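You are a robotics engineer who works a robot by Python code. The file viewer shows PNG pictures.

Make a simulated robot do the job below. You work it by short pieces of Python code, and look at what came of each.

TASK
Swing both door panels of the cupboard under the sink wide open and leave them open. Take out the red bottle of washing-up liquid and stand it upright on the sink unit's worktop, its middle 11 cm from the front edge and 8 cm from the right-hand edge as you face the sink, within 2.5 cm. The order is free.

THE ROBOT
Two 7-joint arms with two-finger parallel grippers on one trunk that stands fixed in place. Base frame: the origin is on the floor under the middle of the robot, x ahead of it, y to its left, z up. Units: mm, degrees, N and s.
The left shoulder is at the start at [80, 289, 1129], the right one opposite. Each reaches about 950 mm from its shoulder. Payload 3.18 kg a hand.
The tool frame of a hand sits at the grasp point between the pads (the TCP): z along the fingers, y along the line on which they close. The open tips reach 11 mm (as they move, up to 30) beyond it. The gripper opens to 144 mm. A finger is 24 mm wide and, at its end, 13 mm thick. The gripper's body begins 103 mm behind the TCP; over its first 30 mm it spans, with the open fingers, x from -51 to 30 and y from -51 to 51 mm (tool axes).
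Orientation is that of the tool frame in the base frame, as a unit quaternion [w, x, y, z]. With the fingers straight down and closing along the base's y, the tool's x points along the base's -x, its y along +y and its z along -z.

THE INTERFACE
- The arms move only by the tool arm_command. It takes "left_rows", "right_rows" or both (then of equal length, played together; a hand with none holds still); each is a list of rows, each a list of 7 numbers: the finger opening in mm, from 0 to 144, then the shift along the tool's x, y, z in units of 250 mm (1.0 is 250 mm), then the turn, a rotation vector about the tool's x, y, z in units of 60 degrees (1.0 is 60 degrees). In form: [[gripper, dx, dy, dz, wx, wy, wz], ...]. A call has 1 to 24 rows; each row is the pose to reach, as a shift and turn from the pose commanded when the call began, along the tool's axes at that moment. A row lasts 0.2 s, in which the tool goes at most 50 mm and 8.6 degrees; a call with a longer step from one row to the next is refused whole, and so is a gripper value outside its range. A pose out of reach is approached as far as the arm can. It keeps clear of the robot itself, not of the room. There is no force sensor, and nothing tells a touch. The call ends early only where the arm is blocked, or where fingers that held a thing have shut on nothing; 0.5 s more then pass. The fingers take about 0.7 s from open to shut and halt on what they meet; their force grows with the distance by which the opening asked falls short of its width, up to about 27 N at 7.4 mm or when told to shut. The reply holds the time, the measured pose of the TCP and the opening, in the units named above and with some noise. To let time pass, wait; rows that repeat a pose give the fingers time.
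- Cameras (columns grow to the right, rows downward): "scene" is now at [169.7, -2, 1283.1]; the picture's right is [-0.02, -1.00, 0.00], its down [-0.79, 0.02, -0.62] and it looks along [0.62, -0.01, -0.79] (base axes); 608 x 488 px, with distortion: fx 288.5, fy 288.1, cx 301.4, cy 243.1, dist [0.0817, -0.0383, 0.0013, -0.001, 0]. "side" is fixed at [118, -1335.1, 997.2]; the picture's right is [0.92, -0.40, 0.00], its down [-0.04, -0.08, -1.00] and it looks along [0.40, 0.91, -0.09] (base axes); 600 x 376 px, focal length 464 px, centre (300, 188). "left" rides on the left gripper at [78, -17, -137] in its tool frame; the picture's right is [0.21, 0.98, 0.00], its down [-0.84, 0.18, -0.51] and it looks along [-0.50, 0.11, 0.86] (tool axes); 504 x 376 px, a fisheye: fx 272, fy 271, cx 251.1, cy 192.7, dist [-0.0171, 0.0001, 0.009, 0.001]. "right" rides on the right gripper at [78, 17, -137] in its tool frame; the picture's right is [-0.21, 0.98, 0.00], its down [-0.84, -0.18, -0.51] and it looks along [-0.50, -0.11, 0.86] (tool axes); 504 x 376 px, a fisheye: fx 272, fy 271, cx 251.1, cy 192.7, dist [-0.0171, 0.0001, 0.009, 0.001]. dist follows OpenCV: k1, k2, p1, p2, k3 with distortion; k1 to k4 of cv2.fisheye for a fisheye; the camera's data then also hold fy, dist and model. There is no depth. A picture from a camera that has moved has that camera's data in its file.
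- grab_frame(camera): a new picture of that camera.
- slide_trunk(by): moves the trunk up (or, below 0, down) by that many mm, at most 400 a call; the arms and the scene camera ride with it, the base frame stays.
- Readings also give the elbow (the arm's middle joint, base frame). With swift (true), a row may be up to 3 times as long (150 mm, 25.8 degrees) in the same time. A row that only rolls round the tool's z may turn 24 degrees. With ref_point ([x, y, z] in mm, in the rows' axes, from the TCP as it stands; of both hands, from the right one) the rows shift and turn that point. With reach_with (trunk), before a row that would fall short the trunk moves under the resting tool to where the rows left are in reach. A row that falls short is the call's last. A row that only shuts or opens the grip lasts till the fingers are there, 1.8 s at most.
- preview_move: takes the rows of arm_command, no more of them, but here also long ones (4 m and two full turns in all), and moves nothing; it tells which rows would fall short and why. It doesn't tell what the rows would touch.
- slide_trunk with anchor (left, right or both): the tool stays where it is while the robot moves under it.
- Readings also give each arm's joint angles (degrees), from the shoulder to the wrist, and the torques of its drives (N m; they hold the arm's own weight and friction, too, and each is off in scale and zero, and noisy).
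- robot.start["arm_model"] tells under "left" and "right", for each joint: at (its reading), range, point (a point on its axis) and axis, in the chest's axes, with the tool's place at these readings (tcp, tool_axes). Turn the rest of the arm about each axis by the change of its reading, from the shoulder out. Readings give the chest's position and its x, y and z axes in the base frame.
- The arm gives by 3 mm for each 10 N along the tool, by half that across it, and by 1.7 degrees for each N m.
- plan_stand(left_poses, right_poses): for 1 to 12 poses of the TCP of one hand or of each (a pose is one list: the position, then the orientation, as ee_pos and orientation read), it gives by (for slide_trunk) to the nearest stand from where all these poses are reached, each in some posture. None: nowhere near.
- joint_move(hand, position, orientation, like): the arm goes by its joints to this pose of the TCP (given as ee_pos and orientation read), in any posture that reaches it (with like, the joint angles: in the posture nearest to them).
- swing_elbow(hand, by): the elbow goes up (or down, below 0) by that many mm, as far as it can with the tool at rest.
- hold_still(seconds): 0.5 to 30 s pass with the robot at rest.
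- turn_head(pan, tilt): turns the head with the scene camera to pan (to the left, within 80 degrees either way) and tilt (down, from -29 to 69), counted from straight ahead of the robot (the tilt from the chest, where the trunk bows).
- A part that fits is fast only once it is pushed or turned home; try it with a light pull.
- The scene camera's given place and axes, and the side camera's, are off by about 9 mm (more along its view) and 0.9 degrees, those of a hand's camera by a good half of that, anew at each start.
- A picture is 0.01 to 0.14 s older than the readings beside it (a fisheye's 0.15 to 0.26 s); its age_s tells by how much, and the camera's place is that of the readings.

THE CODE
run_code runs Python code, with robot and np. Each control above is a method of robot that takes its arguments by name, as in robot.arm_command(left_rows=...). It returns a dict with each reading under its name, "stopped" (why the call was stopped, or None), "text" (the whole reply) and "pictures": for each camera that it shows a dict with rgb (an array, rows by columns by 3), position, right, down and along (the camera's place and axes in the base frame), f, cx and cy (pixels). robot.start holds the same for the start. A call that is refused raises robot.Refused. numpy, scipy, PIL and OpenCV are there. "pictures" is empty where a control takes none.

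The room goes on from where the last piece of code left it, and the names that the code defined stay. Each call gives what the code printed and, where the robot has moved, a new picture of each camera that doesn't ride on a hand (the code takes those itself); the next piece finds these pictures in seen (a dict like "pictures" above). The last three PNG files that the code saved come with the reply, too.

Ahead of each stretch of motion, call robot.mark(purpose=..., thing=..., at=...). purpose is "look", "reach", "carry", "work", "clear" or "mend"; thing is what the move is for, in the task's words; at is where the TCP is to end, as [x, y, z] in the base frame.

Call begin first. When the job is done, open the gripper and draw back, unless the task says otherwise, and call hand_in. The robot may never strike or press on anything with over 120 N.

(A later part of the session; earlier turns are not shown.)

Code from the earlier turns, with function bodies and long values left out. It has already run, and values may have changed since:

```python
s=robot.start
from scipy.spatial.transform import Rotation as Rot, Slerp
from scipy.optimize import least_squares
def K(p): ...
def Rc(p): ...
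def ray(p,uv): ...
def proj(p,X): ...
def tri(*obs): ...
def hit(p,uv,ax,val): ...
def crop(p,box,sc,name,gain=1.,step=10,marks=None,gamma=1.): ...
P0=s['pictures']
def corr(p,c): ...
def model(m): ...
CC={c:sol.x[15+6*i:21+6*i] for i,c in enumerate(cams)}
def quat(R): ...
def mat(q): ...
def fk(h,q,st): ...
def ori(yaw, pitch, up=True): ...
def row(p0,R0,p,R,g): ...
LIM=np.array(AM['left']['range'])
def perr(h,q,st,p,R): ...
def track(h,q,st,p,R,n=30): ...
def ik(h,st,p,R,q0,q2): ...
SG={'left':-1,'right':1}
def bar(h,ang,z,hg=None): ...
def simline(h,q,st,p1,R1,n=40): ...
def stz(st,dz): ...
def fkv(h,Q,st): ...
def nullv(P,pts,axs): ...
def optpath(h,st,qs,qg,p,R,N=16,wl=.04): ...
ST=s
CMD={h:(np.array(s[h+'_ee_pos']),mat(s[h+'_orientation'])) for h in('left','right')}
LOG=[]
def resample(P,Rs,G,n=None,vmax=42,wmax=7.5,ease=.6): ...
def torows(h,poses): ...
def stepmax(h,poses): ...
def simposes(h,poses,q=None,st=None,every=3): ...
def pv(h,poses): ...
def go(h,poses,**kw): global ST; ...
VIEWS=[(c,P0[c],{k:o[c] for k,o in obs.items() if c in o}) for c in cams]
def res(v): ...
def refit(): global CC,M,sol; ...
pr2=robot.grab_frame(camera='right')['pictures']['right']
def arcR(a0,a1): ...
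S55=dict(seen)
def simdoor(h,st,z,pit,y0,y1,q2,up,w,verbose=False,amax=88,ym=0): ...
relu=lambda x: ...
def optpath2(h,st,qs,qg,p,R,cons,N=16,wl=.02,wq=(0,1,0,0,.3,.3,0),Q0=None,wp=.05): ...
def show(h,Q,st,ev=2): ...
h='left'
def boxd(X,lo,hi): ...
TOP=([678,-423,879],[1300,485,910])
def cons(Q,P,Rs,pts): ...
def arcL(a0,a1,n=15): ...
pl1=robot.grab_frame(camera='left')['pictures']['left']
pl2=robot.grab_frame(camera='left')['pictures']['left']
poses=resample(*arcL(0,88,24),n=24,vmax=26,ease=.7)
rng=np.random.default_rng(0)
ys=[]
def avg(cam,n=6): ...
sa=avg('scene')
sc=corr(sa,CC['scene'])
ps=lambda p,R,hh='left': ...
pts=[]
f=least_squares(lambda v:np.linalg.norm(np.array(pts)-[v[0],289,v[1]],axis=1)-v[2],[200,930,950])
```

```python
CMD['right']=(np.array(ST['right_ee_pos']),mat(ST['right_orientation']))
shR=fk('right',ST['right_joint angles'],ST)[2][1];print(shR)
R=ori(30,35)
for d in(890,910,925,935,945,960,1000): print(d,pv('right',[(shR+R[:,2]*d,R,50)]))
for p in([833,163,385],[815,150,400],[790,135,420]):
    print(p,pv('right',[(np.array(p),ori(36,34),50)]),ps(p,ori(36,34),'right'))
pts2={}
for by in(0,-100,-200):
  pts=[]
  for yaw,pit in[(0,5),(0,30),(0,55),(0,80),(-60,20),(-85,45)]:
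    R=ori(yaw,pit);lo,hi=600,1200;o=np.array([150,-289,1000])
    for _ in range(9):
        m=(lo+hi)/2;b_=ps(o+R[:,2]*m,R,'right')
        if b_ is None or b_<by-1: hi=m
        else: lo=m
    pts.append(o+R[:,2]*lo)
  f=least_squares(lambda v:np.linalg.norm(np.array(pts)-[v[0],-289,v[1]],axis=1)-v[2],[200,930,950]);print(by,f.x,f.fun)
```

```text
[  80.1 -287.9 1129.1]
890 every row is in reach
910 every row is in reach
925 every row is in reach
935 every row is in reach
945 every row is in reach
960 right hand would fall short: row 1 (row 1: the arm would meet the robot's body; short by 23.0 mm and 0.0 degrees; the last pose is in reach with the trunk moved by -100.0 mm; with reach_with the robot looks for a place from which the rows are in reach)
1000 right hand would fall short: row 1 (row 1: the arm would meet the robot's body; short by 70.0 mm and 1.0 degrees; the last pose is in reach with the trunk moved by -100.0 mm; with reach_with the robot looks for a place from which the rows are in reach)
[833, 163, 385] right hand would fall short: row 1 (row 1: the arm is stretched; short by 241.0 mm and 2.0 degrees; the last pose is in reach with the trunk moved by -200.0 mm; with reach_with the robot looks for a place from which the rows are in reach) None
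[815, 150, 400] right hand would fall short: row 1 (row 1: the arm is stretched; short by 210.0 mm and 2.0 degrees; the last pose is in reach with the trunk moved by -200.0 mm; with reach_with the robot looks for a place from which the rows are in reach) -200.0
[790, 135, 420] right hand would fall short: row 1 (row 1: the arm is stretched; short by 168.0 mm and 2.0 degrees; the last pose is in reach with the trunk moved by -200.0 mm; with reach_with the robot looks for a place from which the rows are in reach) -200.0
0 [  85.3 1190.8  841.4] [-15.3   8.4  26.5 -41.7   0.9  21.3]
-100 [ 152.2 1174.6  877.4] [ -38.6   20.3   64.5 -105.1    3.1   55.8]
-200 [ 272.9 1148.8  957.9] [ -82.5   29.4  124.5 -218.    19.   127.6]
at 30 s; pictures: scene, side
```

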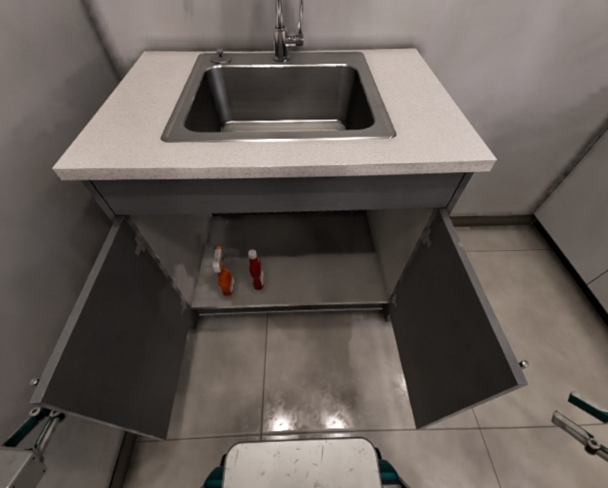

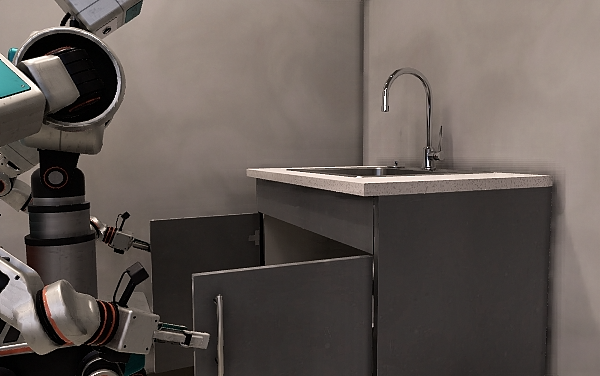

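```python
def inreach(hh,p,R):
    t=pv(hh,[(np.array(p,float),R,50)]);return ('in reach with the trunk' in t) or ('every row' in t) or ('another posture' in t),t
pts=[]
for yaw,pit in[(0,20),(0,40),(0,60),(0,80),(36,35),(-40,30),(-80,50)]:
    R=ori(yaw,pit);lo,hi=900,1080;o=np.array([200,-289,920])
    for _ in range(7):
        m=(lo+hi)/2
        if inreach('right',o+R[:,2]*m,R)[0]: lo=m
        else: hi=m
    pts.append(o+R[:,2]*lo);print(yaw,pit,lo,pts[-1])
f=least_squares(lambda v:np.linalg.norm(np.array(pts)-[v[0],-289,v[1]],axis=1)-v[2],[200,930,950]);print(f.x,f.fun)
for z in(370,340,310,280):
    print(z,[(yaw,inreach('right',[835,166,z],ori(yaw,36))[0]) for yaw in(36,25,15,5,0)])
for pit in(15,25,35):print(pit,inreach('left',[785,-338,1050],ori(-48,pit))[1])
```

```text
0 20 957.65625 [1099.9 -289.   592.5]
0 40 959.0625 [ 934.7 -289.   303.5]
0 60 959.0625 [ 679.5 -289.    89.4]
0 80 956.25 [ 366.1 -289.   -21.7]
36 35 953.4375 [831.9 170.1 373.1]
-40 30 957.65625 [ 835.3 -822.1  441.2]
-80 50 957.65625 [ 306.9 -895.2  186.4]
[202.8 916.2 953.2] [ 0.6  1.3  1.2 -1.2 -3.8  0.7  1.2]
370 [(36, False), (25, False), (15, False), (5, False), (0, False)]
340 [(36, False), (25, False), (15, False), (5, False), (0, False)]
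310 [(36, False), (25, False), (15, False), (5, False), (0, False)]
280 [(36, False), (25, False), (15, False), (5, False), (0, False)]
15 left hand would fall short: row 1 (row 1: the arm would meet the robot's body; short by 85.0 mm and 4.0 degrees; no clear posture reaches the last pose from here; with reach_with the robot looks for a place from which the rows are in reach)
25 left hand would fall short: row 1 (row 1: the arm would meet the robot's body; short by 97.0 mm and 4.0 degrees; no clear posture reaches the last pose from here; with reach_with the robot looks for a place from which the rows are in reach)
35 left hand would fall short: row 1 (row 1: the arm would meet the robot's body; short by 133.0 mm and 6.0 degrees; no clear posture reaches the last pose from here; with reach_with the robot looks for a place from which the rows are in reach)
at 30 s; pictures: scene, side
```

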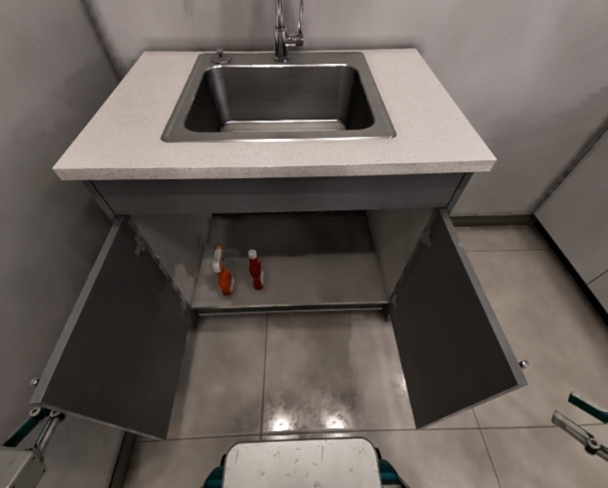

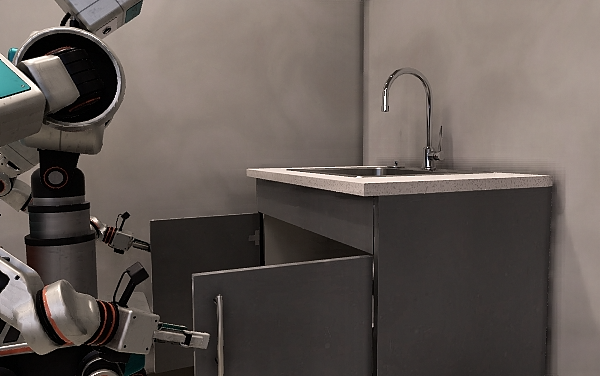

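```python
def trunk(by,mode=0):
    L=215;a0=np.radians(8.13)
    if mode==0: lift=max(by,-131);a=np.arccos(np.cos(a0)+(by-lift)/L)
    else: a=a0+np.radians(43.7)*by/-211
    c,s_=np.cos(a),np.sin(a)
    return {'chest position':[30+L*s_,.7,1132+by],'chest axes':[[c,0,-s_],[0,1,0],[s_,0,c]]}
def simtrunk(h,q,p,R,b0,b1,mode,verbose=True):
    el=[]
    for b_ in np.linspace(b0,b1,40):
        st=trunk(b_,mode);q,e=track(h,q,st,np.array(p)+[0,0,b_-b0],R);el.append(fk(h,q,st)[2][3])
    if verbose:print('   trunk',mode,q,round(e,1),'elbow end',el[-1],'max|y|',np.abs(np.array(el)[:,1]).max().round())
    return q
h='left';p,R=CMD[h]
for pe,Re in[(p-R[:,2]*95,R),(np.array([235,470,630]),ori(-5,25)),(np.array([230,430,630]),ori(-10,25)),(np.array([230,380,630]),ori(-15,25))]:
    poses=[(p,R,28)]+resample([p,p-R[:,2]*45,p-R[:,2]*80,pe],[R,R,R,Re],[28,28,28,28],vmax=30)
    q=simposes(h,poses,every=30)
    for m in(0,1):simtrunk(h,q,pe,Re,0,-211,m)
for m in(0,1):simtrunk('right',np.array(ST['right_joint angles']),*CMD['right'],0,-211,m)
# cupboard floor height from its front edge
pc=corr(pl1,CC['left']);pc2=corr(pl2,CC['left'])
for z in(150,160,170,180):print(z,hit(sc,(280,305.7),2,z),hit(pc,(270,284),2,z),hit(pc2,(228,287),2,z),hit(pc2,(360,256),2,z))
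```

```text
6 [ -57.2   14.1   24.6  110.5  -34.2   29.6 -137.2] 0.0 tcp [237.6 488.2 643.6] wr [  5.2 500.3 737.6] el [-226.   390.4  957.4]
   trunk 0 [ -25.1    7.7   28.   104.1  -31.6   51.3 -153.9] 0.0 elbow end [-131.8  352.3  797.2] max|y| 390.0
   trunk 1 [ -25.1    7.7   27.9  104.1  -31.5   51.3 -153.9] 0.0 elbow end [-131.8  352.5  797.3] max|y| 390.0
   7 [ -58.    15.8   21.8  111.3  -35.2   26.2 -136. ] 0.0 tcp [235. 470. 630.] wr [  8.4 489.8 736.1] el [-225.4  399.5  962. ]
   trunk 0 [ -25.7    8.3   25.8  105.2  -33.2   48.1 -153.1] 0.0 elbow end [-132.3  355.   800.6] max|y| 399.0
   trunk 1 [ -25.8    8.3   25.8  105.2  -33.1   48.1 -153.2] 0.0 elbow end [-132.4  355.3  800.7] max|y| 399.0
   8 [ -59.2   16.    18.6  113.1  -37.6   27.6 -138.2] 0.0 tcp [230. 430. 630.] wr [  5.9 469.5 736.1] el [-228.8  399.1  968.1]
   trunk 0 [ -27.2    8.3   22.5  106.8  -35.7   49.7 -156.5] 0.0 elbow end [-135.   353.8  809. ] max|y| 399.0
   trunk 1 [ -27.3    8.4   22.5  106.8  -35.6   49.6 -156.6] 0.0 elbow end [-135.   354.1  809.1] max|y| 399.0
   10 [ -59.6   16.3   13.9  115.6  -40.4   26.5 -139.8] 0.0 tcp [230. 380. 630.] wr [ 10.2 438.9 736.1] el [-229.8  398.6  969.8]
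   trunk 0 [ -28.4    7.9   18.3  109.5  -38.9   49.  -159.1] 0.0 elbow end [-137.5  348.8  814.8] max|y| 399.0
   trunk 1 [ -28.4    8.    18.2  109.5  -38.8   48.9 -159.2] 0.0 elbow end [-137.5  349.2  814.9] max|y| 399.0
   trunk 0 [ -26.2   28.5   31.6   96.   -46.    69.3 -152.9] 0.0 elbow end [ -88.4 -475.7  814.4] max|y| 502.0
   trunk 1 [ -26.2   28.5   31.6   96.   -46.    69.3 -152.9] 0.0 elbow end [ -88.5 -475.7  814.3] max|y| 502.0
150 [735.9  73.8 150. ] [ 730.1 -127.9  150. ] [737.   16.7 150. ] [ 734.4 -351.4  150. ]
160 [730.9  73.1 160. ] [ 726.2 -123.3  160. ] [734.3  18.7 160. ] [ 731.8 -343.   160. ]
170 [725.9  72.5 170. ] [ 722.3 -118.7  170. ] [731.6  20.6 170. ] [ 729.2 -334.7  170. ]
180 [720.9  71.8 180. ] [ 718.4 -114.1  180. ] [728.9  22.6 180. ] [ 726.5 -326.4  180. ]
at 30 s; pictures: none, as the robot has not moved
```

```python
h='left';p,R=CMD[h]
pe=np.array([218,392,640.]);Re=ori(-14,24)
poses=[(p,R,28)]+resample([p,p-R[:,2]*45+[0,2,0],p-R[:,2]*88+[0,-3,0],np.array([222,450,644.]),pe],[R,R,R,ori(-8,23),Re],[28]*5,vmax=30)
print(stepmax(h,poses),pv(h,poses));simposes(h,poses,every=1)
robot.mark(purpose='clear',thing='left door panel',at=pe.tolist())
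r=go(h,poses)
pl4=avg('left');crop(pl4,(0,0,504,376),2,'a.png',1.5,step=20)
u=proj(corr(pl4,CC['left']),[850,172,280]).astype(int);print(u)
crop(pl4,(u[0]-70,max(u[1]-60,0),u[0]+50,u[1]+60),8,'b.png',1.5,gamma=.8,step=5)
```

```text
(9, np.float64(29.5), np.float64(3.7)) every row is in reach
   1 [ -44.4   19.9   17.5  105.4  -33.8   19.  -132.1] 0.0 tcp [325.5 483.6 608. ] wr [ 93.1 495.7 702. ] el [-170.7  422.1  899.2]
   2 [ -46.1   19.3   18.4  106.1  -33.8   20.2 -132.6] 0.0 tcp [314.6 484.6 612.3] wr [ 82.2 496.9 706.4] el [-178.4  419.1  906.1]
   3 [ -49.4   18.1   20.4  107.6  -33.9   22.8 -133.7] 0.0 tcp [292.3 486.8 621.3] wr [ 59.9 499.3 715.4] el [-193.4  412.4  920.7]
   4 [ -53.3   15.9   22.7  109.2  -33.9   25.8 -135.3] 0.0 tcp [265.3 489.4 632.9] wr [ 32.7 500.  726.6] el [-210.7  400.5  938.1]
   5 [ -57.1   14.    23.9  110.8  -34.5   29.1 -137.3] 0.0 tcp [239.3 481.3 642.3] wr [  7.2 495.5 736.7] el [-225.8  389.8  956.7]
   6 [ -59.8   14.    22.5  112.2  -36.1   31.4 -139.2] 0.0 tcp [224.1 456.5 644.1] wr [ -5.4 485.3 741.5] el [-233.6  389.1  970.8]
   7 [ -61.1   14.2   20.1  113.7  -37.9   31.7 -140.6] 0.0 tcp [218.  427.8 642.9] wr [ -8.4 469.8 742.8] el [-236.9  389.1  977.6]
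   8 [ -61.5   14.4   17.8  115.   -39.3   30.8 -141.2] 0.0 tcp [217.5 403.7 641. ] wr [ -6.4 454.7 742.4] el [-237.7  389.   979.1]
   9 [ -61.5   14.6   16.5  115.6  -39.9   30.2 -141.4] 0.0 tcp [218. 392. 640.] wr [ -4.5 447.5 742.1] el [-237.5  389.8  979.3]
stopped None
clock: 33.0
left_ee_pos: [217.0, 389.9, 641.6]
left_orientation: [0.066, 0.832, -0.102, 0.541]
left_gripper_width: 27.9
left_joint angles: [-61.9, 14.7, 16.4, 116.0, -39.1, 29.7, -141.9]
left_joint torques: [-11.56, 2.46, 4.64, 4.69, 0.39, 1.02, -0.03]
left_elbow: [-239.0, 388.8, 982.6]
right_ee_pos: [250.6, -508.9, 657.1]
right_orientation: [-0.149, 0.811, 0.23, 0.516]
right_gripper_width: 48.3
right_joint angles: [-55.7, 33.5, 30.0, 99.5, -53.5, 56.3, -131.5]
right_joint torques: [-9.67, 8.27, 9.05, 6.04, 0.94, 0.92, 0.32]
right_elbow: [-171.8, -503.7, 973.5]
left joints allow a turn about the tool's z of: [40.0, -360.0]
trunk travel left (down, up): [-211.0, 158.0]
chest position: [60.1, 0.9, 1132.3]
chest axes: [[0.9901, 0.0, -0.1406], [0.0, 1.0, 0.0], [0.1406, 0.0, 0.9901]]
head pan, tilt: [-1.3, 51.9]
err [-1.  -2.1  1.6] [ 0.  -0.1  0. ]
[262  93]
at 33 s; pictures: scene, side, a.png, b.png
```

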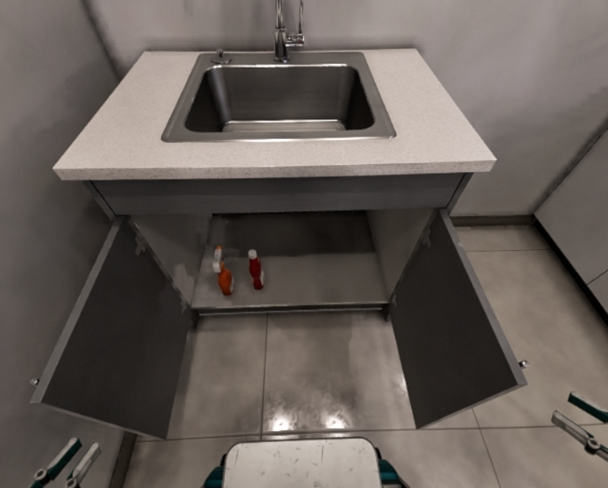

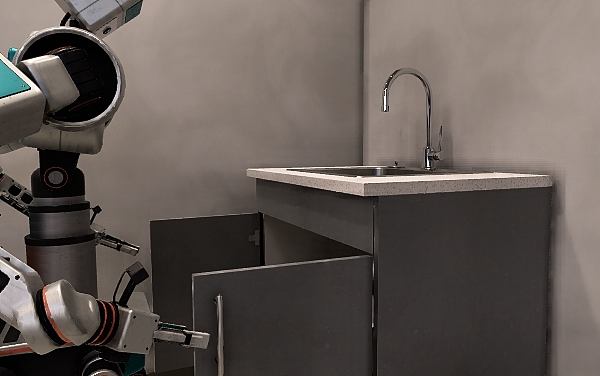

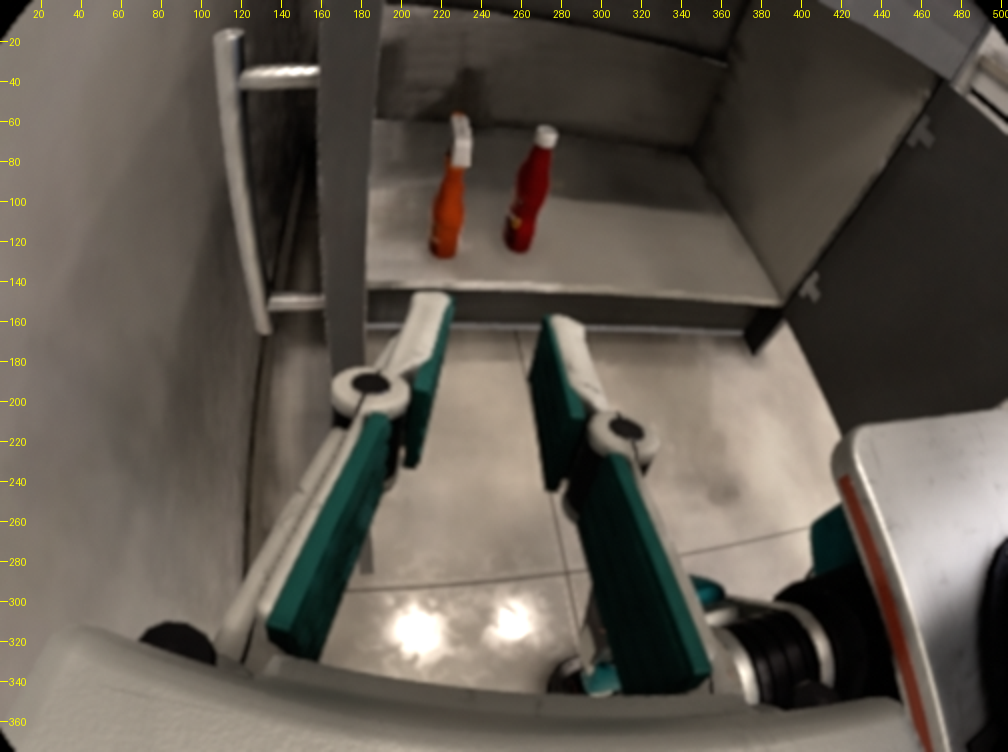

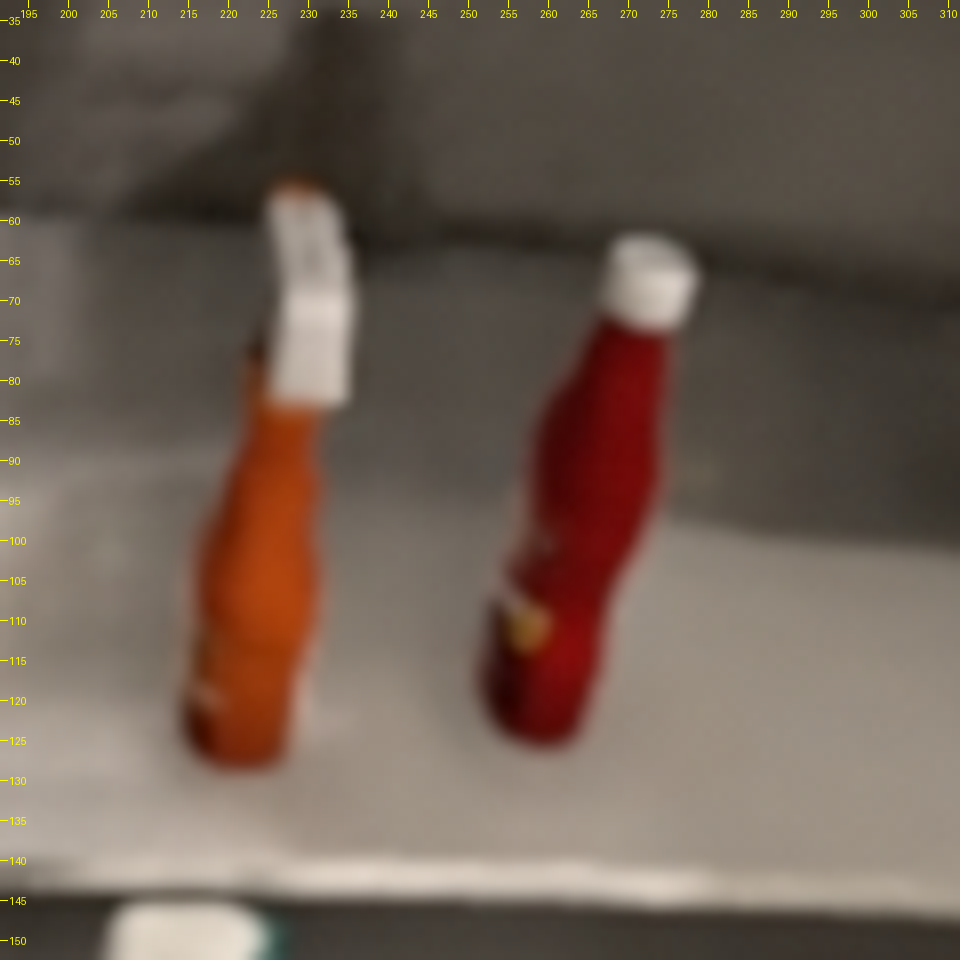

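```python
VIEWS.append(('left',pl1,dict(HLt=(215,99),HLb=(208,233),DTm=(250,45),DBm=(217.5,309),DTr=(438,76))))
VIEWS.append(('left',pl2,dict(HLt=(290.5,30),HLb=(229,243),DBm=(227,288.5),Fr=(350,276))))
VIEWS.append(('left',pl4,dict(Fr=(376,176),DTr=(474,39))))
VIEWS.append(('right',pr2,dict(HRt=(204.5,55),HRb=(264,242),HLt=(52,97.5),HLb=(167.5,236),DBm=(267,290))))
refit()
sc=corr(sa,CC['scene']);pc=corr(pl4,CC['left'])
print('cap top',tri((sc,(251.8,252.3)),(pc,(273.2,64.3))))
print('cap centre',tri((sc,(251.9,253.8)),(pc,(272.6,67.8))))
print('base front',tri((sc,(257.5,289.3)),(pc,(260,125.7))))
print('spray base front',tri((sc,(226.5,295.3)),(pc,(222.5,128.7))))
print('spray head back',tri((sc,(217,272)),(pc,(230,83))),'nozzle',tri((sc,(218.5,245.3)),(pc,(228.5,55))))
X=tri((sc,(251.9,253.8)),(pc,(272.6,67.8)))[0];print(np.linalg.norm(X-[211,-288,905]),np.linalg.norm(X-pc['position'])*11.3/272/1.04,np.linalg.norm(X-sc['position'])*8.5/288)
```

```text
[('x0', 719.4, 1.2), ('y0', 30.0, 0.5), ('yaw', 0.2, 0.1), ('W', 451.9, 1.0), ('ztop', 907.5, 1.9), ('th', 29.9, 0.9), ('ov', 40.3, 1.0), ('D', 578.5, 3.0), ('w', 429.2, 1.0), ('zt', 730.6, 1.6), ('zb', 150.5, 2.6), ('hy', 47.1, 0.3), ('hx', 41.1, 0.7), ('hzt', 694.1, 1.8), ('hzb', 523.2, 1.9)]
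{'scene': [0.18, 0.99, 4.0, 0.6, 0.21, 0.41], 'side': [0.12, 10.61, -3.48, 0.17, 0.14, 0.4], 'right': [0.79, 2.26, 2.21, 0.15, 0.91, -0.22], 'left': [2.97, 0.64, 7.28, -0.03, 0.43, 0.15]} 1.4899754010994015 13.784544741308954
{'FRt': array([ 680.4, -422.1,  907.5]), 'FRb': array([ 680.4, -422.1,  877.6]), 'FLt': array([677.8, 481.8, 907.5]), 'FLb': array([677.8, 481.8, 877.6]), 'BRt': array([1299.1, -420.3,  907.5]), 'BLt': array([1296.6,  483.5,  907.5]), 'DTm': array([719.4,  30. , 730.6]), 'DTr': array([ 720.6, -399.2,  730.6]), 'DTl': array([718.2, 459.2, 730.6]), 'DBm': array([719.4,  30. , 150.5]), 'DBl': array([718.2, 459.2, 150.5]), 'DBr': array([ 720.6, -399.2,  150.5]), 'Fr': array([ 720.6, -409.2,    0. ]), 'Fl': array([718.2, 469.2,   0. ]), 'HRt': array([678.4, -17.2, 694.1]), 'HRb': array([678.4, -17.2, 523.2]), 'HLt': array([678.2,  77. , 694.1]), 'HLb': array([678.2,  77. , 523.2])}
cap top (array([839.1, 168.5, 396. ]), [array([-0. , -0.1]), array([0. , 0.1])])
cap centre (array([839. , 168.6, 384.7]), [array([0.2, 0.2]), array([-0.3, -0.3])])
base front (array([801.2, 169. , 177.8]), [array([0.2, 0.3]), array([-0.3, -0.4])])
spray base front (array([777.2, 298. , 179.4]), [array([0.1, 0.1]), array([-0.2, -0.2])])
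spray head back (array([781.1, 298.8, 353.3]), [array([0.3, 0.2]), array([-0.3, -0.3])]) nozzle (array([878.2, 299.2, 394.2]), [array([0.1, 0.1]), array([-0.1, -0.1])])
934.6782471974507 33.564900663238824 33.33871275455065
at 33 s; pictures: none, as the robot has not moved
```

```python
BOX=dict(top=TOP,apron=([719,-420,730],[1300,480,880]),rdoor=([289,-400,148],[720,-373,732]),rhandle=([325,-440,524],[343,-390,695]),ldoor=([289,424,148],[720,460,732]),
 floor=([720,-420,0],[1300,480,175]),rside=([720,-420,0],[1300,-400,880]),spray=([772,268,170],[885,330,405]),base=([-400,-165,500],[240,165,552]))
def spheres(h,q,st):
    P,R,pts,_=fk(h,q,st);S=[(P+R[:,2]*12+R[:,1]*y,20,'tip') for y in(-30,30)]+[(P-R[:,2]*40+R[:,1]*y,20,'fin') for y in(-35,35)]
    S+=[(P-R[:,2]*135-R[:,0]*8,70,'body'),(P+R@np.array([85,17*SG[h],-148]),28,'cam'),(pts[5],62,'wrist'),((pts[5]+pts[4])/2,48,'fore'),(pts[4],50,'fore'),(pts[3],68,'elbow')]
    return S
def clear(h,q,st):
    return min((round(float(boxd(c,*b)-rad)),n,k) for c,rad,n in spheres(h,q,st) for k,b in BOX.items())
def simc(h,poses,q,st,every=3):
    for i,(p,R,g) in enumerate(poses):
        q0=q;q,e=simline(h,q,st,p,R,4)[-1]
        if i%every==every-1 or i==len(poses)-1:print('  ',i+1,q,round(e,1),'tcp',np.array(p),'el',fk(h,q,st)[2][3],clear(h,q,st),np.abs(q-q0).max().round())
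    return q
h='right';CMD[h]=(np.array(ST['right_ee_pos']),mat(ST['right_orientation']));p,R=CMD[h]
CAP=np.array([841,169,382.]);Rg=ori(33,30)
W1=np.array([615,20,745.])
posesA=resample([p,[218,-455,668],[215,-360,680],[290,-250,695],[450,-105,720],W1],[R,ori(32,26),ori(30,27),ori(28,28),ori(30,29),Rg],[48,48,48,48,60,70],vmax=42)
print(stepmax(h,posesA),pv(h,posesA));q=simc(h,posesA,np.array(ST['right_joint angles']),ST,2)
for m in(1,0):q2=simtrunk(h,q,W1,Rg,0,-211,m)
stl=trunk(-211);print(clear(h,q2,stl))
pg=CAP-Rg[:,2]*8
q3=simc(h,resample([W1,pg],[Rg,Rg],[70,70],vmax=30),q2,stl,2)
```

```text
(19, np.float64(41.5), np.float64(1.1)) every row is in reach
   2 [ -61.    29.    29.7  107.2  -54.8   52.6 -131.4] 0.0 tcp [ 223.5 -467.2  665.9] el [-200.9 -477.6  993.4] (61, 'tip', 'rdoor') 5.0
   4 [ -66.    22.8   24.1  119.7  -58.3   41.2 -127.4] 0.0 tcp [ 209.7 -387.4  676.9] el [-230.3 -440.2 1011.1] (35, 'tip', 'rdoor') 7.0
   6 [ -64.8   23.9   12.4  129.8  -65.9   22.1 -113.7] 0.0 tcp [ 238.4 -311.   686.1] el [-226.5 -441.4 1003.2] (29, 'tip', 'rdoor') 11.0
   8 [-51.4  48.4 -13.4 135.6 -56.3 -17.9 -96.6] 0.0 tcp [ 291.6 -248.3  695.3] el [-117.5 -555.2  978. ] (57, 'body', 'rdoor') 23.0
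   10 [ -25.8   51.   -34.3  137.2  -28.3  -36.4 -110.9] 0.0 tcp [ 350.6 -190.8  704.6] el [ -34.1 -559.3  913.3] (66, 'body', 'rdoor') 13.0
   12 [  -6.2   43.7  -44.4  134.5   -9.4  -47.7 -120.9] 0.0 tcp [ 412.3 -136.2  714.2] el [  32.6 -523.5  854.4] (112, 'body', 'rdoor') 9.0
   14 [   8.3   34.8  -49.1  128.2    3.3  -55.4 -126.3] 0.0 tcp [476.1 -84.2 724. ] el [ 101.6 -475.8  817.1] (91, 'fore', 'rdoor') 7.0
   16 [  20.2   26.   -51.4  118.7   11.8  -59.3 -129.7] 0.0 tcp [541.5 -34.3 733.9] el [ 169.7 -425.2  803.2] (43, 'fore', 'rdoor') 6.0
   18 [  29.8   18.5  -52.8  107.6   17.2  -59.4 -132.5] 0.0 tcp [601.7  10.3 743. ] el [ 228.  -379.3  808.3] (30, 'elbow', 'rdoor') 5.0
   19 [  31.8   16.8  -53.1  104.9   18.1  -59.  -133.1] 0.0 tcp [615.  20. 745.] el [ 240.2 -369.2  811.5] (25, 'elbow', 'rdoor') 3.0
   trunk 1 [  52.2   12.9  -47.5  124.7    8.7  -68.2 -140.5] 0.0 elbow end [ 234.7 -346.7  545.5] max|y| 369.0
   trunk 0 [  52.2   12.9  -47.5  124.7    8.7  -68.2 -140.5] 0.0 elbow end [ 234.8 -346.8  545.5] max|y| 369.0
(-8, 'elbow', 'rdoor')
   2 [  64.4   -8.4  -39.7  136.5   31.1 -112.2 -138.3] 0.0 tcp [632.4  31.5 716.6] el [ 312.6 -215.   561.9] (21, 'elbow', 'base') 7.0
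   4 [  65.3   -3.2  -41.8  128.2   25.6  -97.5 -139.7] 0.0 tcp [660.9  50.3 670.1] el [ 318.2 -246.5  558.4] (45, 'elbow', 'base') 7.0
   6 [  66.6   -0.7  -43.8  118.8   20.7  -84.7 -140.9] 0.0 tcp [689.4  69.1 623.6] el [ 326.1 -261.7  559.4] (43, 'elbow', 'rdoor') 6.0
   8 [  68.6   -0.1  -45.5  108.4   16.2  -73.1 -141.8] 0.0 tcp [718.   87.9 577.1] el [ 337.1 -264.9  563. ] (36, 'cam', 'apron') 6.0
   10 [  71.1   -1.   -47.1   96.6   11.7  -61.9 -142.4] 0.0 tcp [746.5 106.7 530.6] el [ 351.3 -258.6  569.1] (35, 'cam', 'apron') 6.0
   12 [  74.3   -3.4  -48.4   83.1    7.   -50.6 -142.7] 0.0 tcp [775.  125.5 484.1] el [ 368.6 -243.2  578.5] (62, 'elbow', 'rdoor') 7.0
   14 [  78.3   -7.5  -49.1   66.7    1.1  -38.3 -142.3] 0.0 tcp [803.5 144.3 437.6] el [ 389.2 -217.1  594.1] (77, 'tip', 'spray') 9.0
   16 [  83.6  -14.   -48.    46.    -8.1  -24.2 -140.4] 0.0 tcp [829.5 161.5 395.3] el [ 412.1 -177.4  620.7] (56, 'tip', 'spray') 10.0
   17 [  85.2  -16.2  -46.8   39.7  -12.1  -20.1 -139.3] 0.0 tcp [835.2 165.2 386. ] el [ 418.1 -164.3  630.6] (52, 'tip', 'spray') 6.0
at 33 s; pictures: scene, side
```

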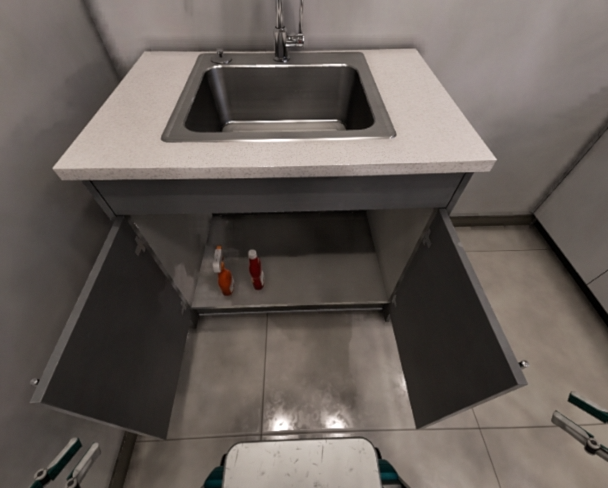

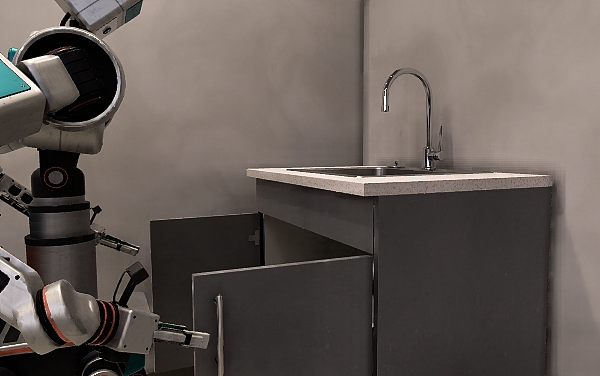

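```python
def upper(h,pts,axs):
    # points on the bulky upper arm (works on stacked arrays too)
    sh=pts[...,1,:];dn=axs[...,2,:]*(1 if h=='right' else -1);lat=axs[...,3,:];fr=pts[...,3,:]-sh-dn*364;fr=fr/np.linalg.norm(fr,axis=-1,keepdims=True)
    return np.stack([sh+dn*d+fr*a+lat*b for d in(90,130,165,200,235,268) for a,b in[(-93,52),(-93,-52),(48,52),(48,-52),(-45,55),(-45,-55),(0,55),(0,-55),(-95,0)]],-2)
def clear(h,q,st):
    _,_,pts,axs=fk(h,q,st);U=upper(h,pts,axs)
    return min([(round(float(boxd(c,*b)-rad)),n,k) for c,rad,n in spheres(h,q,st) for k,b in BOX.items()]+[(round(float(boxd(U,*b).min())),'upper',k) for k,b in BOX.items()])
# check the shape against the side picture
_,_,pts,axs=fk('right',LOG[2][3]['right_joint angles'],LOG[2][3])
crop(S55['side'],(0,0,300,376),3,'a.png',1.5,step=20,marks=proj(corr(S55['side'],CC['side']),upper('right',pts,axs)))
_,_,pts,axs=fk('right',s['right_joint angles'],s)
crop(P0['side'],(0,0,300,200),3,'b.png',1.5,step=20,marks=proj(corr(S55['side'],CC['side']),upper('right',pts,axs)))
h='right'
for yaw in(33,):
  Rg=ori(yaw,30);W1=CAP-Rg[:,2]*170+[0,0,201];pg=CAP-Rg[:,2]*8
  for q2 in(-6,-10,-14,-18):
    q,e=ik(h,ST,W1,Rg,[45,-5,-50,60,0,-35,-135],q2);print(yaw,q2,q,clear(h,q,ST))
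    ql=simtrunk(h,q,W1,Rg,0,-211,0);print(clear(h,ql,stl))
    simc(h,resample([W1-[0,0,211],pg],[Rg,Rg],[70,70],vmax=30),ql,stl,3)
```

```text
33 -6 [  35.1   -6.   -38.9   65.8   13.5  -36.  -161.5] (24, 'fin', 'apron')
   trunk 0 [  55.4   -7.8  -34.7   93.6    6.2  -47.7 -165.5] 0.0 elbow end [ 259.4 -221.1  549.3] max|y| 232.0
(-9, 'elbow', 'base')
   3 [  63.8  -12.   -33.9   76.7    3.   -38.7 -165.5] 0.0 tcp [765.5 120.  428. ] el [ 309.5 -195.4  565.7] (9, 'elbow', 'base') 8.0
   6 [  78.   -19.6  -30.8   46.3   -5.3  -21.7 -164.3] 0.0 tcp [826.5 159.6 391.2] el [ 384.5 -150.9  614.2] (58, 'tip', 'spray') 11.0
   7 [  81.1  -21.3  -29.4   39.7   -8.2  -17.9 -163.7] 0.0 tcp [835.2 165.2 386. ] el [ 397.9 -141.4  627.4] (52, 'tip', 'spray') 7.0
33 -10 [  32.3  -10.   -31.3   65.8   14.6  -36.5 -171.5] (24, 'fin', 'apron')
   trunk 0 [  53.3  -11.   -31.1   93.6    7.3  -47.2 -172. ] 0.0 elbow end [ 247.  -202.3  551.9] max|y| 209.0
(-30, 'elbow', 'base')
   3 [  62.   -14.7  -30.    76.7    4.1  -38.2 -172. ] 0.0 tcp [765.5 120.  428. ] el [ 299.4 -180.4  567.4] (-5, 'elbow', 'base') 8.0
   6 [  77.1  -21.3  -26.5   46.3   -4.   -21.3 -170.9] 0.0 tcp [826.5 159.6 391.2] el [ 379.  -142.9  614.8] (58, 'tip', 'spray') 11.0
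   7 [  80.2  -22.7  -25.    39.7   -6.7  -17.5 -170.3] 0.0 tcp [835.2 165.2 386. ] el [ 393.5 -135.   628. ] (52, 'tip', 'spray') 7.0
33 -14 [  32.1  -10.3  -30.8   65.8   14.5  -36.6 -172. ] (24, 'fin', 'apron')
   trunk 0 [  53.3  -11.   -31.1   93.6    7.3  -47.2 -172. ] 0.0 elbow end [ 247.  -202.3  551.9] max|y| 207.0
(-30, 'elbow', 'base')
   3 [  62.   -14.7  -30.    76.7    4.1  -38.2 -172. ] 0.0 tcp [765.5 120.  428. ] el [ 299.4 -180.4  567.4] (-5, 'elbow', 'base') 8.0
   6 [  77.1  -21.3  -26.5   46.3   -4.   -21.3 -170.9] 0.0 tcp [826.5 159.6 391.2] el [ 379.  -142.9  614.8] (58, 'tip', 'spray') 11.0
   7 [  80.2  -22.7  -25.    39.7   -6.7  -17.5 -170.3] 0.0 tcp [835.2 165.2 386. ] el [ 393.5 -135.   628. ] (52, 'tip', 'spray') 7.0
33 -18 [  32.1  -10.4  -30.7   65.8   14.4  -36.6 -172. ] (23, 'fin', 'apron')
   trunk 0 [  53.3  -11.   -31.1   93.6    7.3  -47.2 -172. ] 0.0 elbow end [ 247.  -202.3  551.9] max|y| 207.0
(-30, 'elbow', 'base')
   3 [  62.   -14.7  -30.    76.7    4.1  -38.2 -172. ] 0.0 tcp [765.5 120.  428. ] el [ 299.4 -180.4  567.4] (-5, 'elbow', 'base') 8.0
   6 [  77.1  -21.3  -26.5   46.3   -4.   -21.3 -170.9] 0.0 tcp [826.5 159.6 391.2] el [ 379.  -142.9  614.8] (58, 'tip', 'spray') 11.0
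   7 [  80.2  -22.7  -25.    39.7   -6.7  -17.5 -170.3] 0.0 tcp [835.2 165.2 386. ] el [ 393.5 -135.   628. ] (52, 'tip', 'spray') 7.0
at 33 s; pictures: a.png, b.png
```

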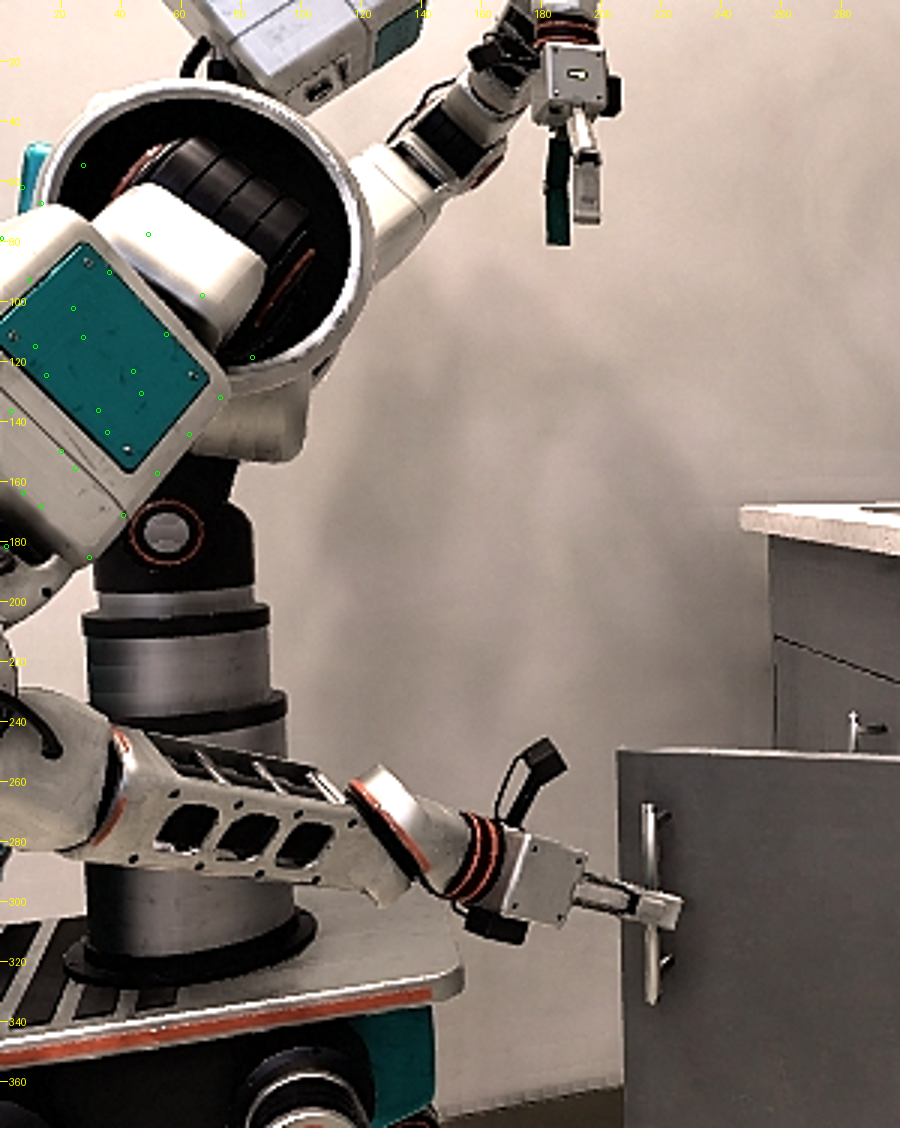

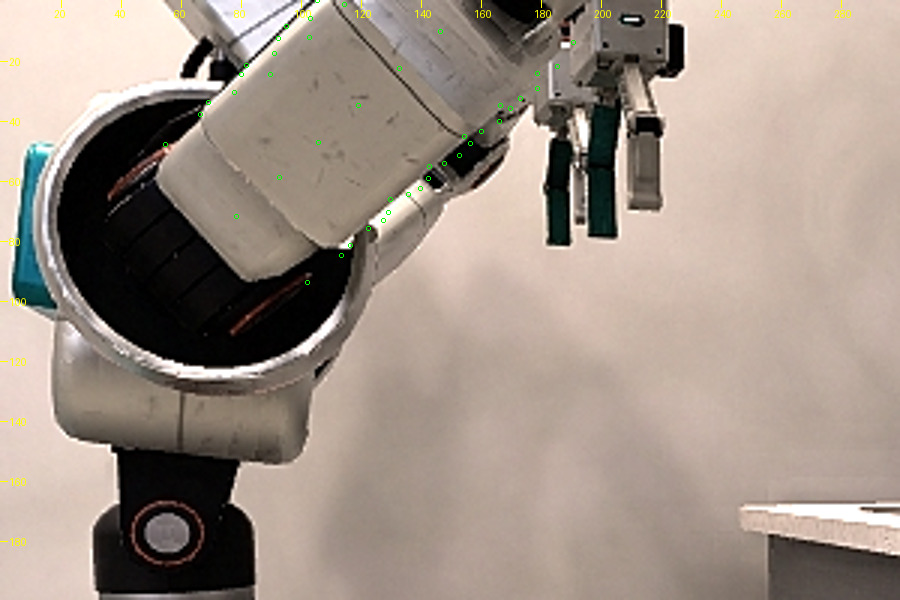

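```python
def ik3(h,st,p,R,q0,q3):
    f=lambda q:np.r_[perr(h,q,st,np.array(p,float),R)[0],(q[2]-q3)*.5]
    r=least_squares(f,np.clip(q0,LIM[:,0]+1,LIM[:,1]-1),bounds=(LIM[:,0],LIM[:,1]));return r.x,np.linalg.norm(r.fun[:6])
def ride(h,q,p,R,b0,b1,mode=0):
    cl=[];E=[]
    for b_ in np.linspace(b0,b1,22):
        st=trunk(b_,mode);q,e=track(h,q,st,np.array(p)+[0,0,b_-b0],R);cl.append(clear(h,q,st));E.append(e)
    return q,min(cl),round(max(E),1)
def run(h,poses,q,st):
    cl=[];E=[]
    for p,R,g in poses:
        q,e=simline(h,q,st,p,R,3)[-1];cl.append(clear(h,q,st));E.append(e)
    return q,min(cl),round(max(E),1)
Rg=ori(34,31);W1=CAP-Rg[:,2]*160+[0,0,198];pg=CAP-Rg[:,2]*8;print(W1)
for q3 in(-43,-47,-51,-60,-75,-90,-105,-120,-135):
    q,e=ik3(h,ST,W1,Rg,[60,0,q3,60,0,-35,-100],q3)
    ql,c1,e1=ride(h,q,W1,Rg,0,-211);qg,c2,e2=run(h,resample([W1-[0,0,211],pg],[Rg,Rg],[70,70],vmax=20),ql,stl)
    print(q,c1,'\n     ',ql,c2,qg,e1,e2)
```

```text
[727.3  92.3 662.4]
[  39.1   -5.   -43.    61.5   16.2  -34.4 -159.6] (11, 'elbow', 'base') 
      [  59.2   -5.8  -37.1   91.     8.   -48.3 -162.2] (12, 'elbow', 'base') [  82.5  -19.5  -34.3   40.1   -3.8  -19.9 -161.6] 0.0 0.0
[  40.7   -3.3  -47.    61.5   15.7  -34.1 -154.6] (21, 'body', 'apron') 
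      [  61.    -3.5  -40.1   91.     7.4  -48.6 -157.4] (29, 'elbow', 'base') [  83.3  -18.4  -37.8   40.1   -4.6  -20.1 -156.8] 0.0 0.0
[  42.5   -1.8  -51.    61.5   15.1  -33.7 -149.7] (21, 'body', 'apron') 
      [  63.    -1.3  -43.1   91.     6.9  -49.  -152.5] (24, 'upper', 'rdoor') [  84.2  -17.4  -41.4   40.1   -5.2  -20.4 -152. ] 0.0 0.0
[  46.7    1.1  -60.    61.5   13.8  -33.1 -138.5] (-2, 'upper', 'rdoor') 
      [  67.8    3.3  -50.2   91.     5.9  -49.9 -141.7] (-6, 'upper', 'rdoor') [  86.5  -15.2  -49.6   40.1   -6.3  -21.2 -141.1] 0.0 0.0
[  54.3    4.2  -75.    61.5   11.2  -32.3 -119.9] (-15, 'elbow', 'rdoor') 
      [  77.2    9.4  -63.1   91.     5.   -51.9 -123.9] (-13, 'upper', 'rdoor') [  91.1  -12.3  -63.9   40.1   -7.3  -22.6 -123.4] 0.0 0.0
[  62.3    5.3  -90.    61.5    8.5  -32.  -101.2] (-37, 'elbow', 'rdoor') 
      [  88.    13.3  -77.3   91.     5.   -54.2 -106.3] (-31, 'elbow', 'rdoor') [  96.5  -10.5  -78.9   40.1   -7.   -24.2 -105.9] 0.0 0.0
[  70.3    4.2 -105.    61.5    5.8  -32.2  -82.3] (-42, 'elbow', 'rdoor') 
      [100.   14.3 -92.6  91.    5.8 -56.7 -88.8] (-37, 'elbow', 'rdoor') [102.5 -10.2 -94.8  40.1  -5.5 -25.8 -88.6] 0.0 0.0
[  78.     1.1 -120.    61.5    3.5  -32.9  -63.2] (-30, 'elbow', 'rdoor') 
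      [ 112.5   12.  -108.7   91.     7.5  -59.2  -70.7] (-24, 'elbow', 'rdoor') [ 108.6  -11.6 -111.5   40.1   -3.   -27.3  -71.2] 0.0 0.0
[  84.7   -4.1 -135.    61.5    1.8  -34.   -43.8] (20, 'elbow', 'rdoor') 
      [ 124.7    5.9 -124.9   91.    10.   -61.4  -51.6] (23, 'elbow', 'rdoor') [ 114.4  -14.9 -129.    40.     0.3  -28.5  -53.8] 0.0 0.0
at 33 s; pictures: none, as the robot has not moved
```

```python
def mkcons(h,st,boxes,mar):
    def cons(Q,P,Rs,pts):
        X,Y,Z=Rs[:,:,0],Rs[:,:,1],Rs[:,:,2]
        S=[(P+Z*12+Y*y,20) for y in(-30,30)]+[(P-Z*40+Y*y,20) for y in(-35,35)]+[(P-Z*135-X*8,70),(P+Rs@np.array([85,17*SG[h],-148]),28),(pts[:,5],62),((pts[:,5]+pts[:,4])/2,48),(pts[:,4],50),(pts[:,3],68)]
        C=np.stack([c for c,_ in S]);rad=np.array([r for _,r in S])[:,None]
        return np.concatenate([relu(mar+rad-boxd(C,*BOX[k])).ravel() for k in boxes])
    return cons
qs=np.array(ST['right_joint angles']);qg,e=ik3(h,ST,W1,Rg,[40,-3,-48,60,15,-35,-150],-48.5)
p,R=CMD[h]
ini=resample([p,[218,-455,660],[215,-360,660],[290,-250,660],[450,-105,660],W1],[R,ori(32,26),ori(30,27),ori(28,28),ori(30,29),Rg],[48]*6,n=20,ease=0)
Q0=[qs]
for a in ini:Q0.append(simline(h,Q0[-1],ST,a[0],a[1],3)[-1][0])
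Q,c=optpath2(h,ST,qs,qg,W1,Rg,mkcons(h,ST,['rdoor','rhandle','base'],40),N=20,wq=(0,2,2,0,.1,.1,0),Q0=np.array(Q0),wp=.15,wl=.01);print(c);show(h,Q,ST)
P,Rs,_,_=fkv(h,Q,ST);P[0],Rs[0]=CMD[h];Rs[-1]=Rg;P[-1]=W1
posesA=resample(P,Rs,np.interp(np.arange(21),[0,10,20],[50,50,66]),n=24,vmax=45,wmax=7,ease=.6)
print(stepmax(h,posesA),pv(h,posesA));q=simc(h,posesA,qs,ST,2)
ql,c1,e1=ride(h,q,W1,Rg,0,-211);print(ql,c1,ride(h,q,W1,Rg,0,-211,1)[1]);print(run(h,resample([W1-[0,0,211],pg],[Rg,Rg],[70,70],vmax=20),ql,stl))
```

```text
603.5814412320249
rot 54.11968735508273 len 863.0705137151093
    [ -55.7   33.5   30.    99.5  -53.5   56.3 -131.5] [ 250.9 -507.8  657.8] wr [  57.7 -628.3  763.5] el [-172.8 -501.5  974.9]
    [ -57.4   21.2   22.3  107.7  -55.7   45.7 -132.1] [ 219.4 -417.7  627.7] wr [  16.3 -520.7  733.4] el [-212.9 -430.3  964. ]
    [ -57.5   10.4   12.9  113.4  -59.1   34.  -132. ] [ 212.7 -329.6  608.1] wr [   2.3 -411.8  717.5] el [-232.4 -360.   954.3]
    [ -50.7    3.2    4.1  116.2  -63.2   20.3 -130.1] [ 275.4 -267.9  608.8] wr [  52.5 -325.9  708.6] el [-214.5 -310.1  914.4]
    [ -41.3   -0.8   -5.   115.   -66.5    6.2 -127.3] [ 346.7 -215.   610.7] wr [ 116.4 -253.8  702.7] el [-176.1 -279.9  869. ]
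    [ -30.3   -1.9  -14.   110.4  -64.8   -7.1 -126.4] [ 415.4 -160.9  614.4] wr [ 181.6 -191.9  700.2] el [-122.3 -267.7  825.9]
    [ -17.9   -1.9  -21.9  103.9  -55.6  -18.1 -129.8] [ 482.5 -106.5  618.7] wr [ 248.7 -141.5  703.3] el [ -53.4 -264.   790.2]
    [  -4.3   -1.6  -28.5   96.1  -41.5  -26.9 -135.3] [549.5 -52.6 623.6] wr [ 320.6 -101.7  714.1] el [  29.  -262.6  768.6]
    [  10.6   -1.2  -34.7   86.7  -24.4  -32.8 -140.7] [615.1   0.4 630.5] wr [397.2 -71.4 732.5] el [ 121.2 -262.3  767.4]
    [  26.2   -1.2  -41.4   75.1   -5.3  -35.1 -145.9] [675.6  50.1 642.2] wr [475.7 -47.8 758.1] el [ 214.9 -259.5  791.2]
    [  41.4   -2.7  -48.7   61.6   15.3  -34.  -152.4] [727.2  92.3 662.4] wr [548.6 -27.8 791.6] el [ 296.3 -247.1  838. ]
(24, np.float64(38.5), np.float64(4.24)) every row is in reach
   2 [ -56.4   27.8   26.6  103.5  -54.4   51.5 -131.8] 0.0 tcp [ 235.6 -466.7  642.8] el [-192.7 -470.   968.4] (48, 'tip', 'rdoor') 4.0
   4 [ -57.8   18.4   20.2  109.3  -56.4   43.1 -132.2] 0.0 tcp [ 212.8 -396.3  621.3] el [-220.4 -412.6  963.1] (37, 'tip', 'rdoor') 5.0
   6 [ -57.1    9.6   12.1  113.8  -59.5   32.9 -131.9] 0.0 tcp [ 216.3 -322.7  607.7] el [-232.2 -354.5  951.8] (39, 'tip', 'rdoor') 5.0
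   8 [ -51.     3.4    4.5  116.2  -63.    21.  -130.2] 0.0 tcp [ 272.2 -270.3  608.7] el [-215.9 -311.9  916.4] (53, 'fin', 'rdoor') 6.0
   10 [ -43.1   -0.3   -3.3  115.5  -66.2    8.7 -127.7] 0.0 tcp [ 334.1 -224.4  610.2] el [-184.1 -283.7  877. ] (61, 'body', 'base') 6.0
   12 [ -33.8   -1.8  -11.4  112.   -66.4   -3.3 -125.9] 0.0 tcp [ 395.  -177.3  613.2] el [-140.1 -270.1  838.3] (39, 'body', 'base') 6.0
   14 [ -23.1   -1.7  -19.   106.7  -60.4  -14.1 -127.5] 0.0 tcp [ 454.9 -128.9  616.9] el [ -83.2 -266.4  803.3] (64, 'body', 'base') 5.0
   16 [ -11.4   -1.6  -25.4  100.3  -49.4  -22.9 -131.9] 0.0 tcp [514.8 -80.5 620.9] el [ -14.7 -264.3  777.4] (99, 'wrist', 'base') 6.0
   18 [   1.3   -1.3  -31.1   92.8  -35.4  -29.7 -137. ] 0.0 tcp [574.7 -32.3 625.9] el [  63.8 -263.4  765.3] (125, 'fore', 'base') 7.0
   20 [  15.4   -1.   -36.8   83.4  -18.8  -34.  -142. ] 0.0 tcp [634.3  16.  633.4] el [ 150.7 -262.7  771.9] (97, 'tip', 'apron') 9.0
   22 [  31.1   -1.4  -43.8   71.     0.9  -35.  -147.4] 0.0 tcp [692.6  64.4 647.3] el [ 242.7 -257.4  803.8] (54, 'fin', 'apron') 10.0
   24 [  41.6   -2.6  -49.    61.5   15.4  -33.9 -152.2] 0.0 tcp [727.3  92.3 662.4] el [ 297.1 -247.7  838.4] (21, 'body', 'apron') 5.0
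[  62.    -2.4  -41.5   91.     7.2  -48.8 -155. ] (21, 'body', 'apron') (21, 'body', 'apron')
(array([  83.7,  -17.9,  -39.6,   40.1,   -4.9,  -20.3, -154.4]), (32, 'upper', 'rdoor'), np.float64(0.0))
at 33 s; pictures: scene, side
```

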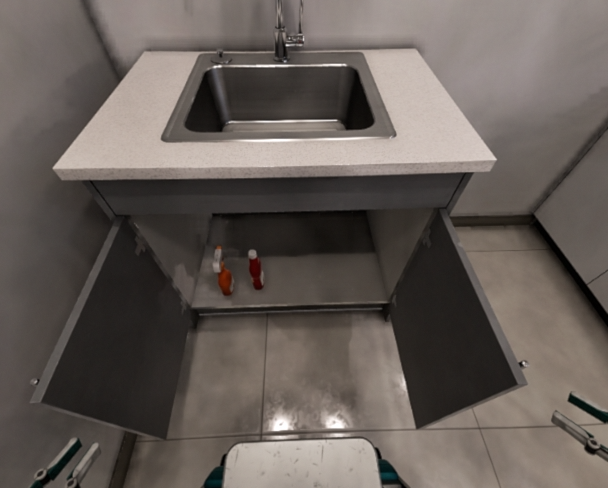

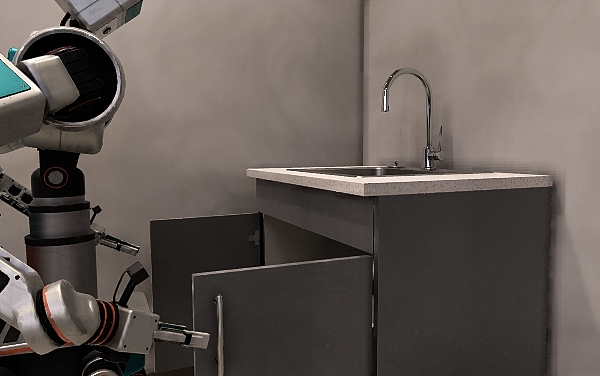

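```python
pc=corr(pl4,CC['left'])
print([[hit(pc,uv,2,z) for z in(450,300,100)] for uv in[(345,290),(295,305),(275,340)]])
robot.mark(purpose='reach',thing='red bottle of washing-up liquid',at=pg.tolist())
r=go(h,posesA)
pr5=avg('right',3);pc=corr(pr5,CC['right'])
crop(pr5,(0,0,504,376),2,'a.png',1.5,step=20,marks=proj(pc,[[839,168.5,396],[839,169,178]]))
q=np.array(r['right_joint angles']);print(ride(h,q,W1,Rg,0,-211))
simtrunk('left',np.array(r['left_joint angles']),*CMD['left'],0,-211,0)
```

```text
[[array([184.7, 226.1, 450. ]), array([209.4, 130.3, 300. ]), array([242.5,   2.6, 100. ])], [array([178. , 300.6, 450. ]), array([199.6, 240.7, 300. ]), array([228.4, 160.7, 100. ])], [array([139.7, 333.5, 450. ]), array([142.8, 289.4, 300. ]), array([146.9, 230.6, 100. ])]]
stopped None
clock: 38.5
left_ee_pos: [217.1, 390.2, 641.5]
left_orientation: [0.067, 0.832, -0.103, 0.54]
left_gripper_width: 27.9
left_joint angles: [-61.9, 14.8, 16.5, 116.0, -39.1, 29.9, -141.9]
left_joint torques: [-12.27, 2.98, 4.83, 5.28, 0.49, 0.96, 0.04]
left_elbow: [-239.0, 388.8, 982.6]
right_ee_pos: [725.1, 91.3, 663.8]
right_orientation: [-0.141, 0.832, 0.256, 0.472]
right_gripper_width: 65.2
right_joint angles: [43.1, -1.3, -52.3, 62.1, 14.4, -34.0, -147.7]
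right_joint torques: [29.09, -8.79, 5.79, 12.99, -0.12, 1.14, 0.29]
right_elbow: [304.8, -256.4, 841.1]
right joints allow a turn about the tool's z of: [0.0, -140.0]
trunk travel left (down, up): [-211.0, 158.0]
chest position: [60.7, 0.8, 1131.5]
chest axes: [[0.9897, 0.0001, -0.1428], [0.0, 1.0, 0.0001], [0.1428, -0.0001, 0.9897]]
head pan, tilt: [-1.3, 51.9]
err [-2.2 -1.   1.4] [-0.3 -0.2 -0. ]
(array([  63.7,   -0.5,  -44.3,   91. ,    6.7,  -49.1, -150.8]), (21, 'body', 'apron'), np.float64(0.0))
   trunk 0 [ -29.8    7.6   19.7  108.5  -37.4   52.5 -161.1] 0.0 elbow end [-139.8  348.   823.8] max|y| 391.0
at 39 s; pictures: scene, side, a.png
```

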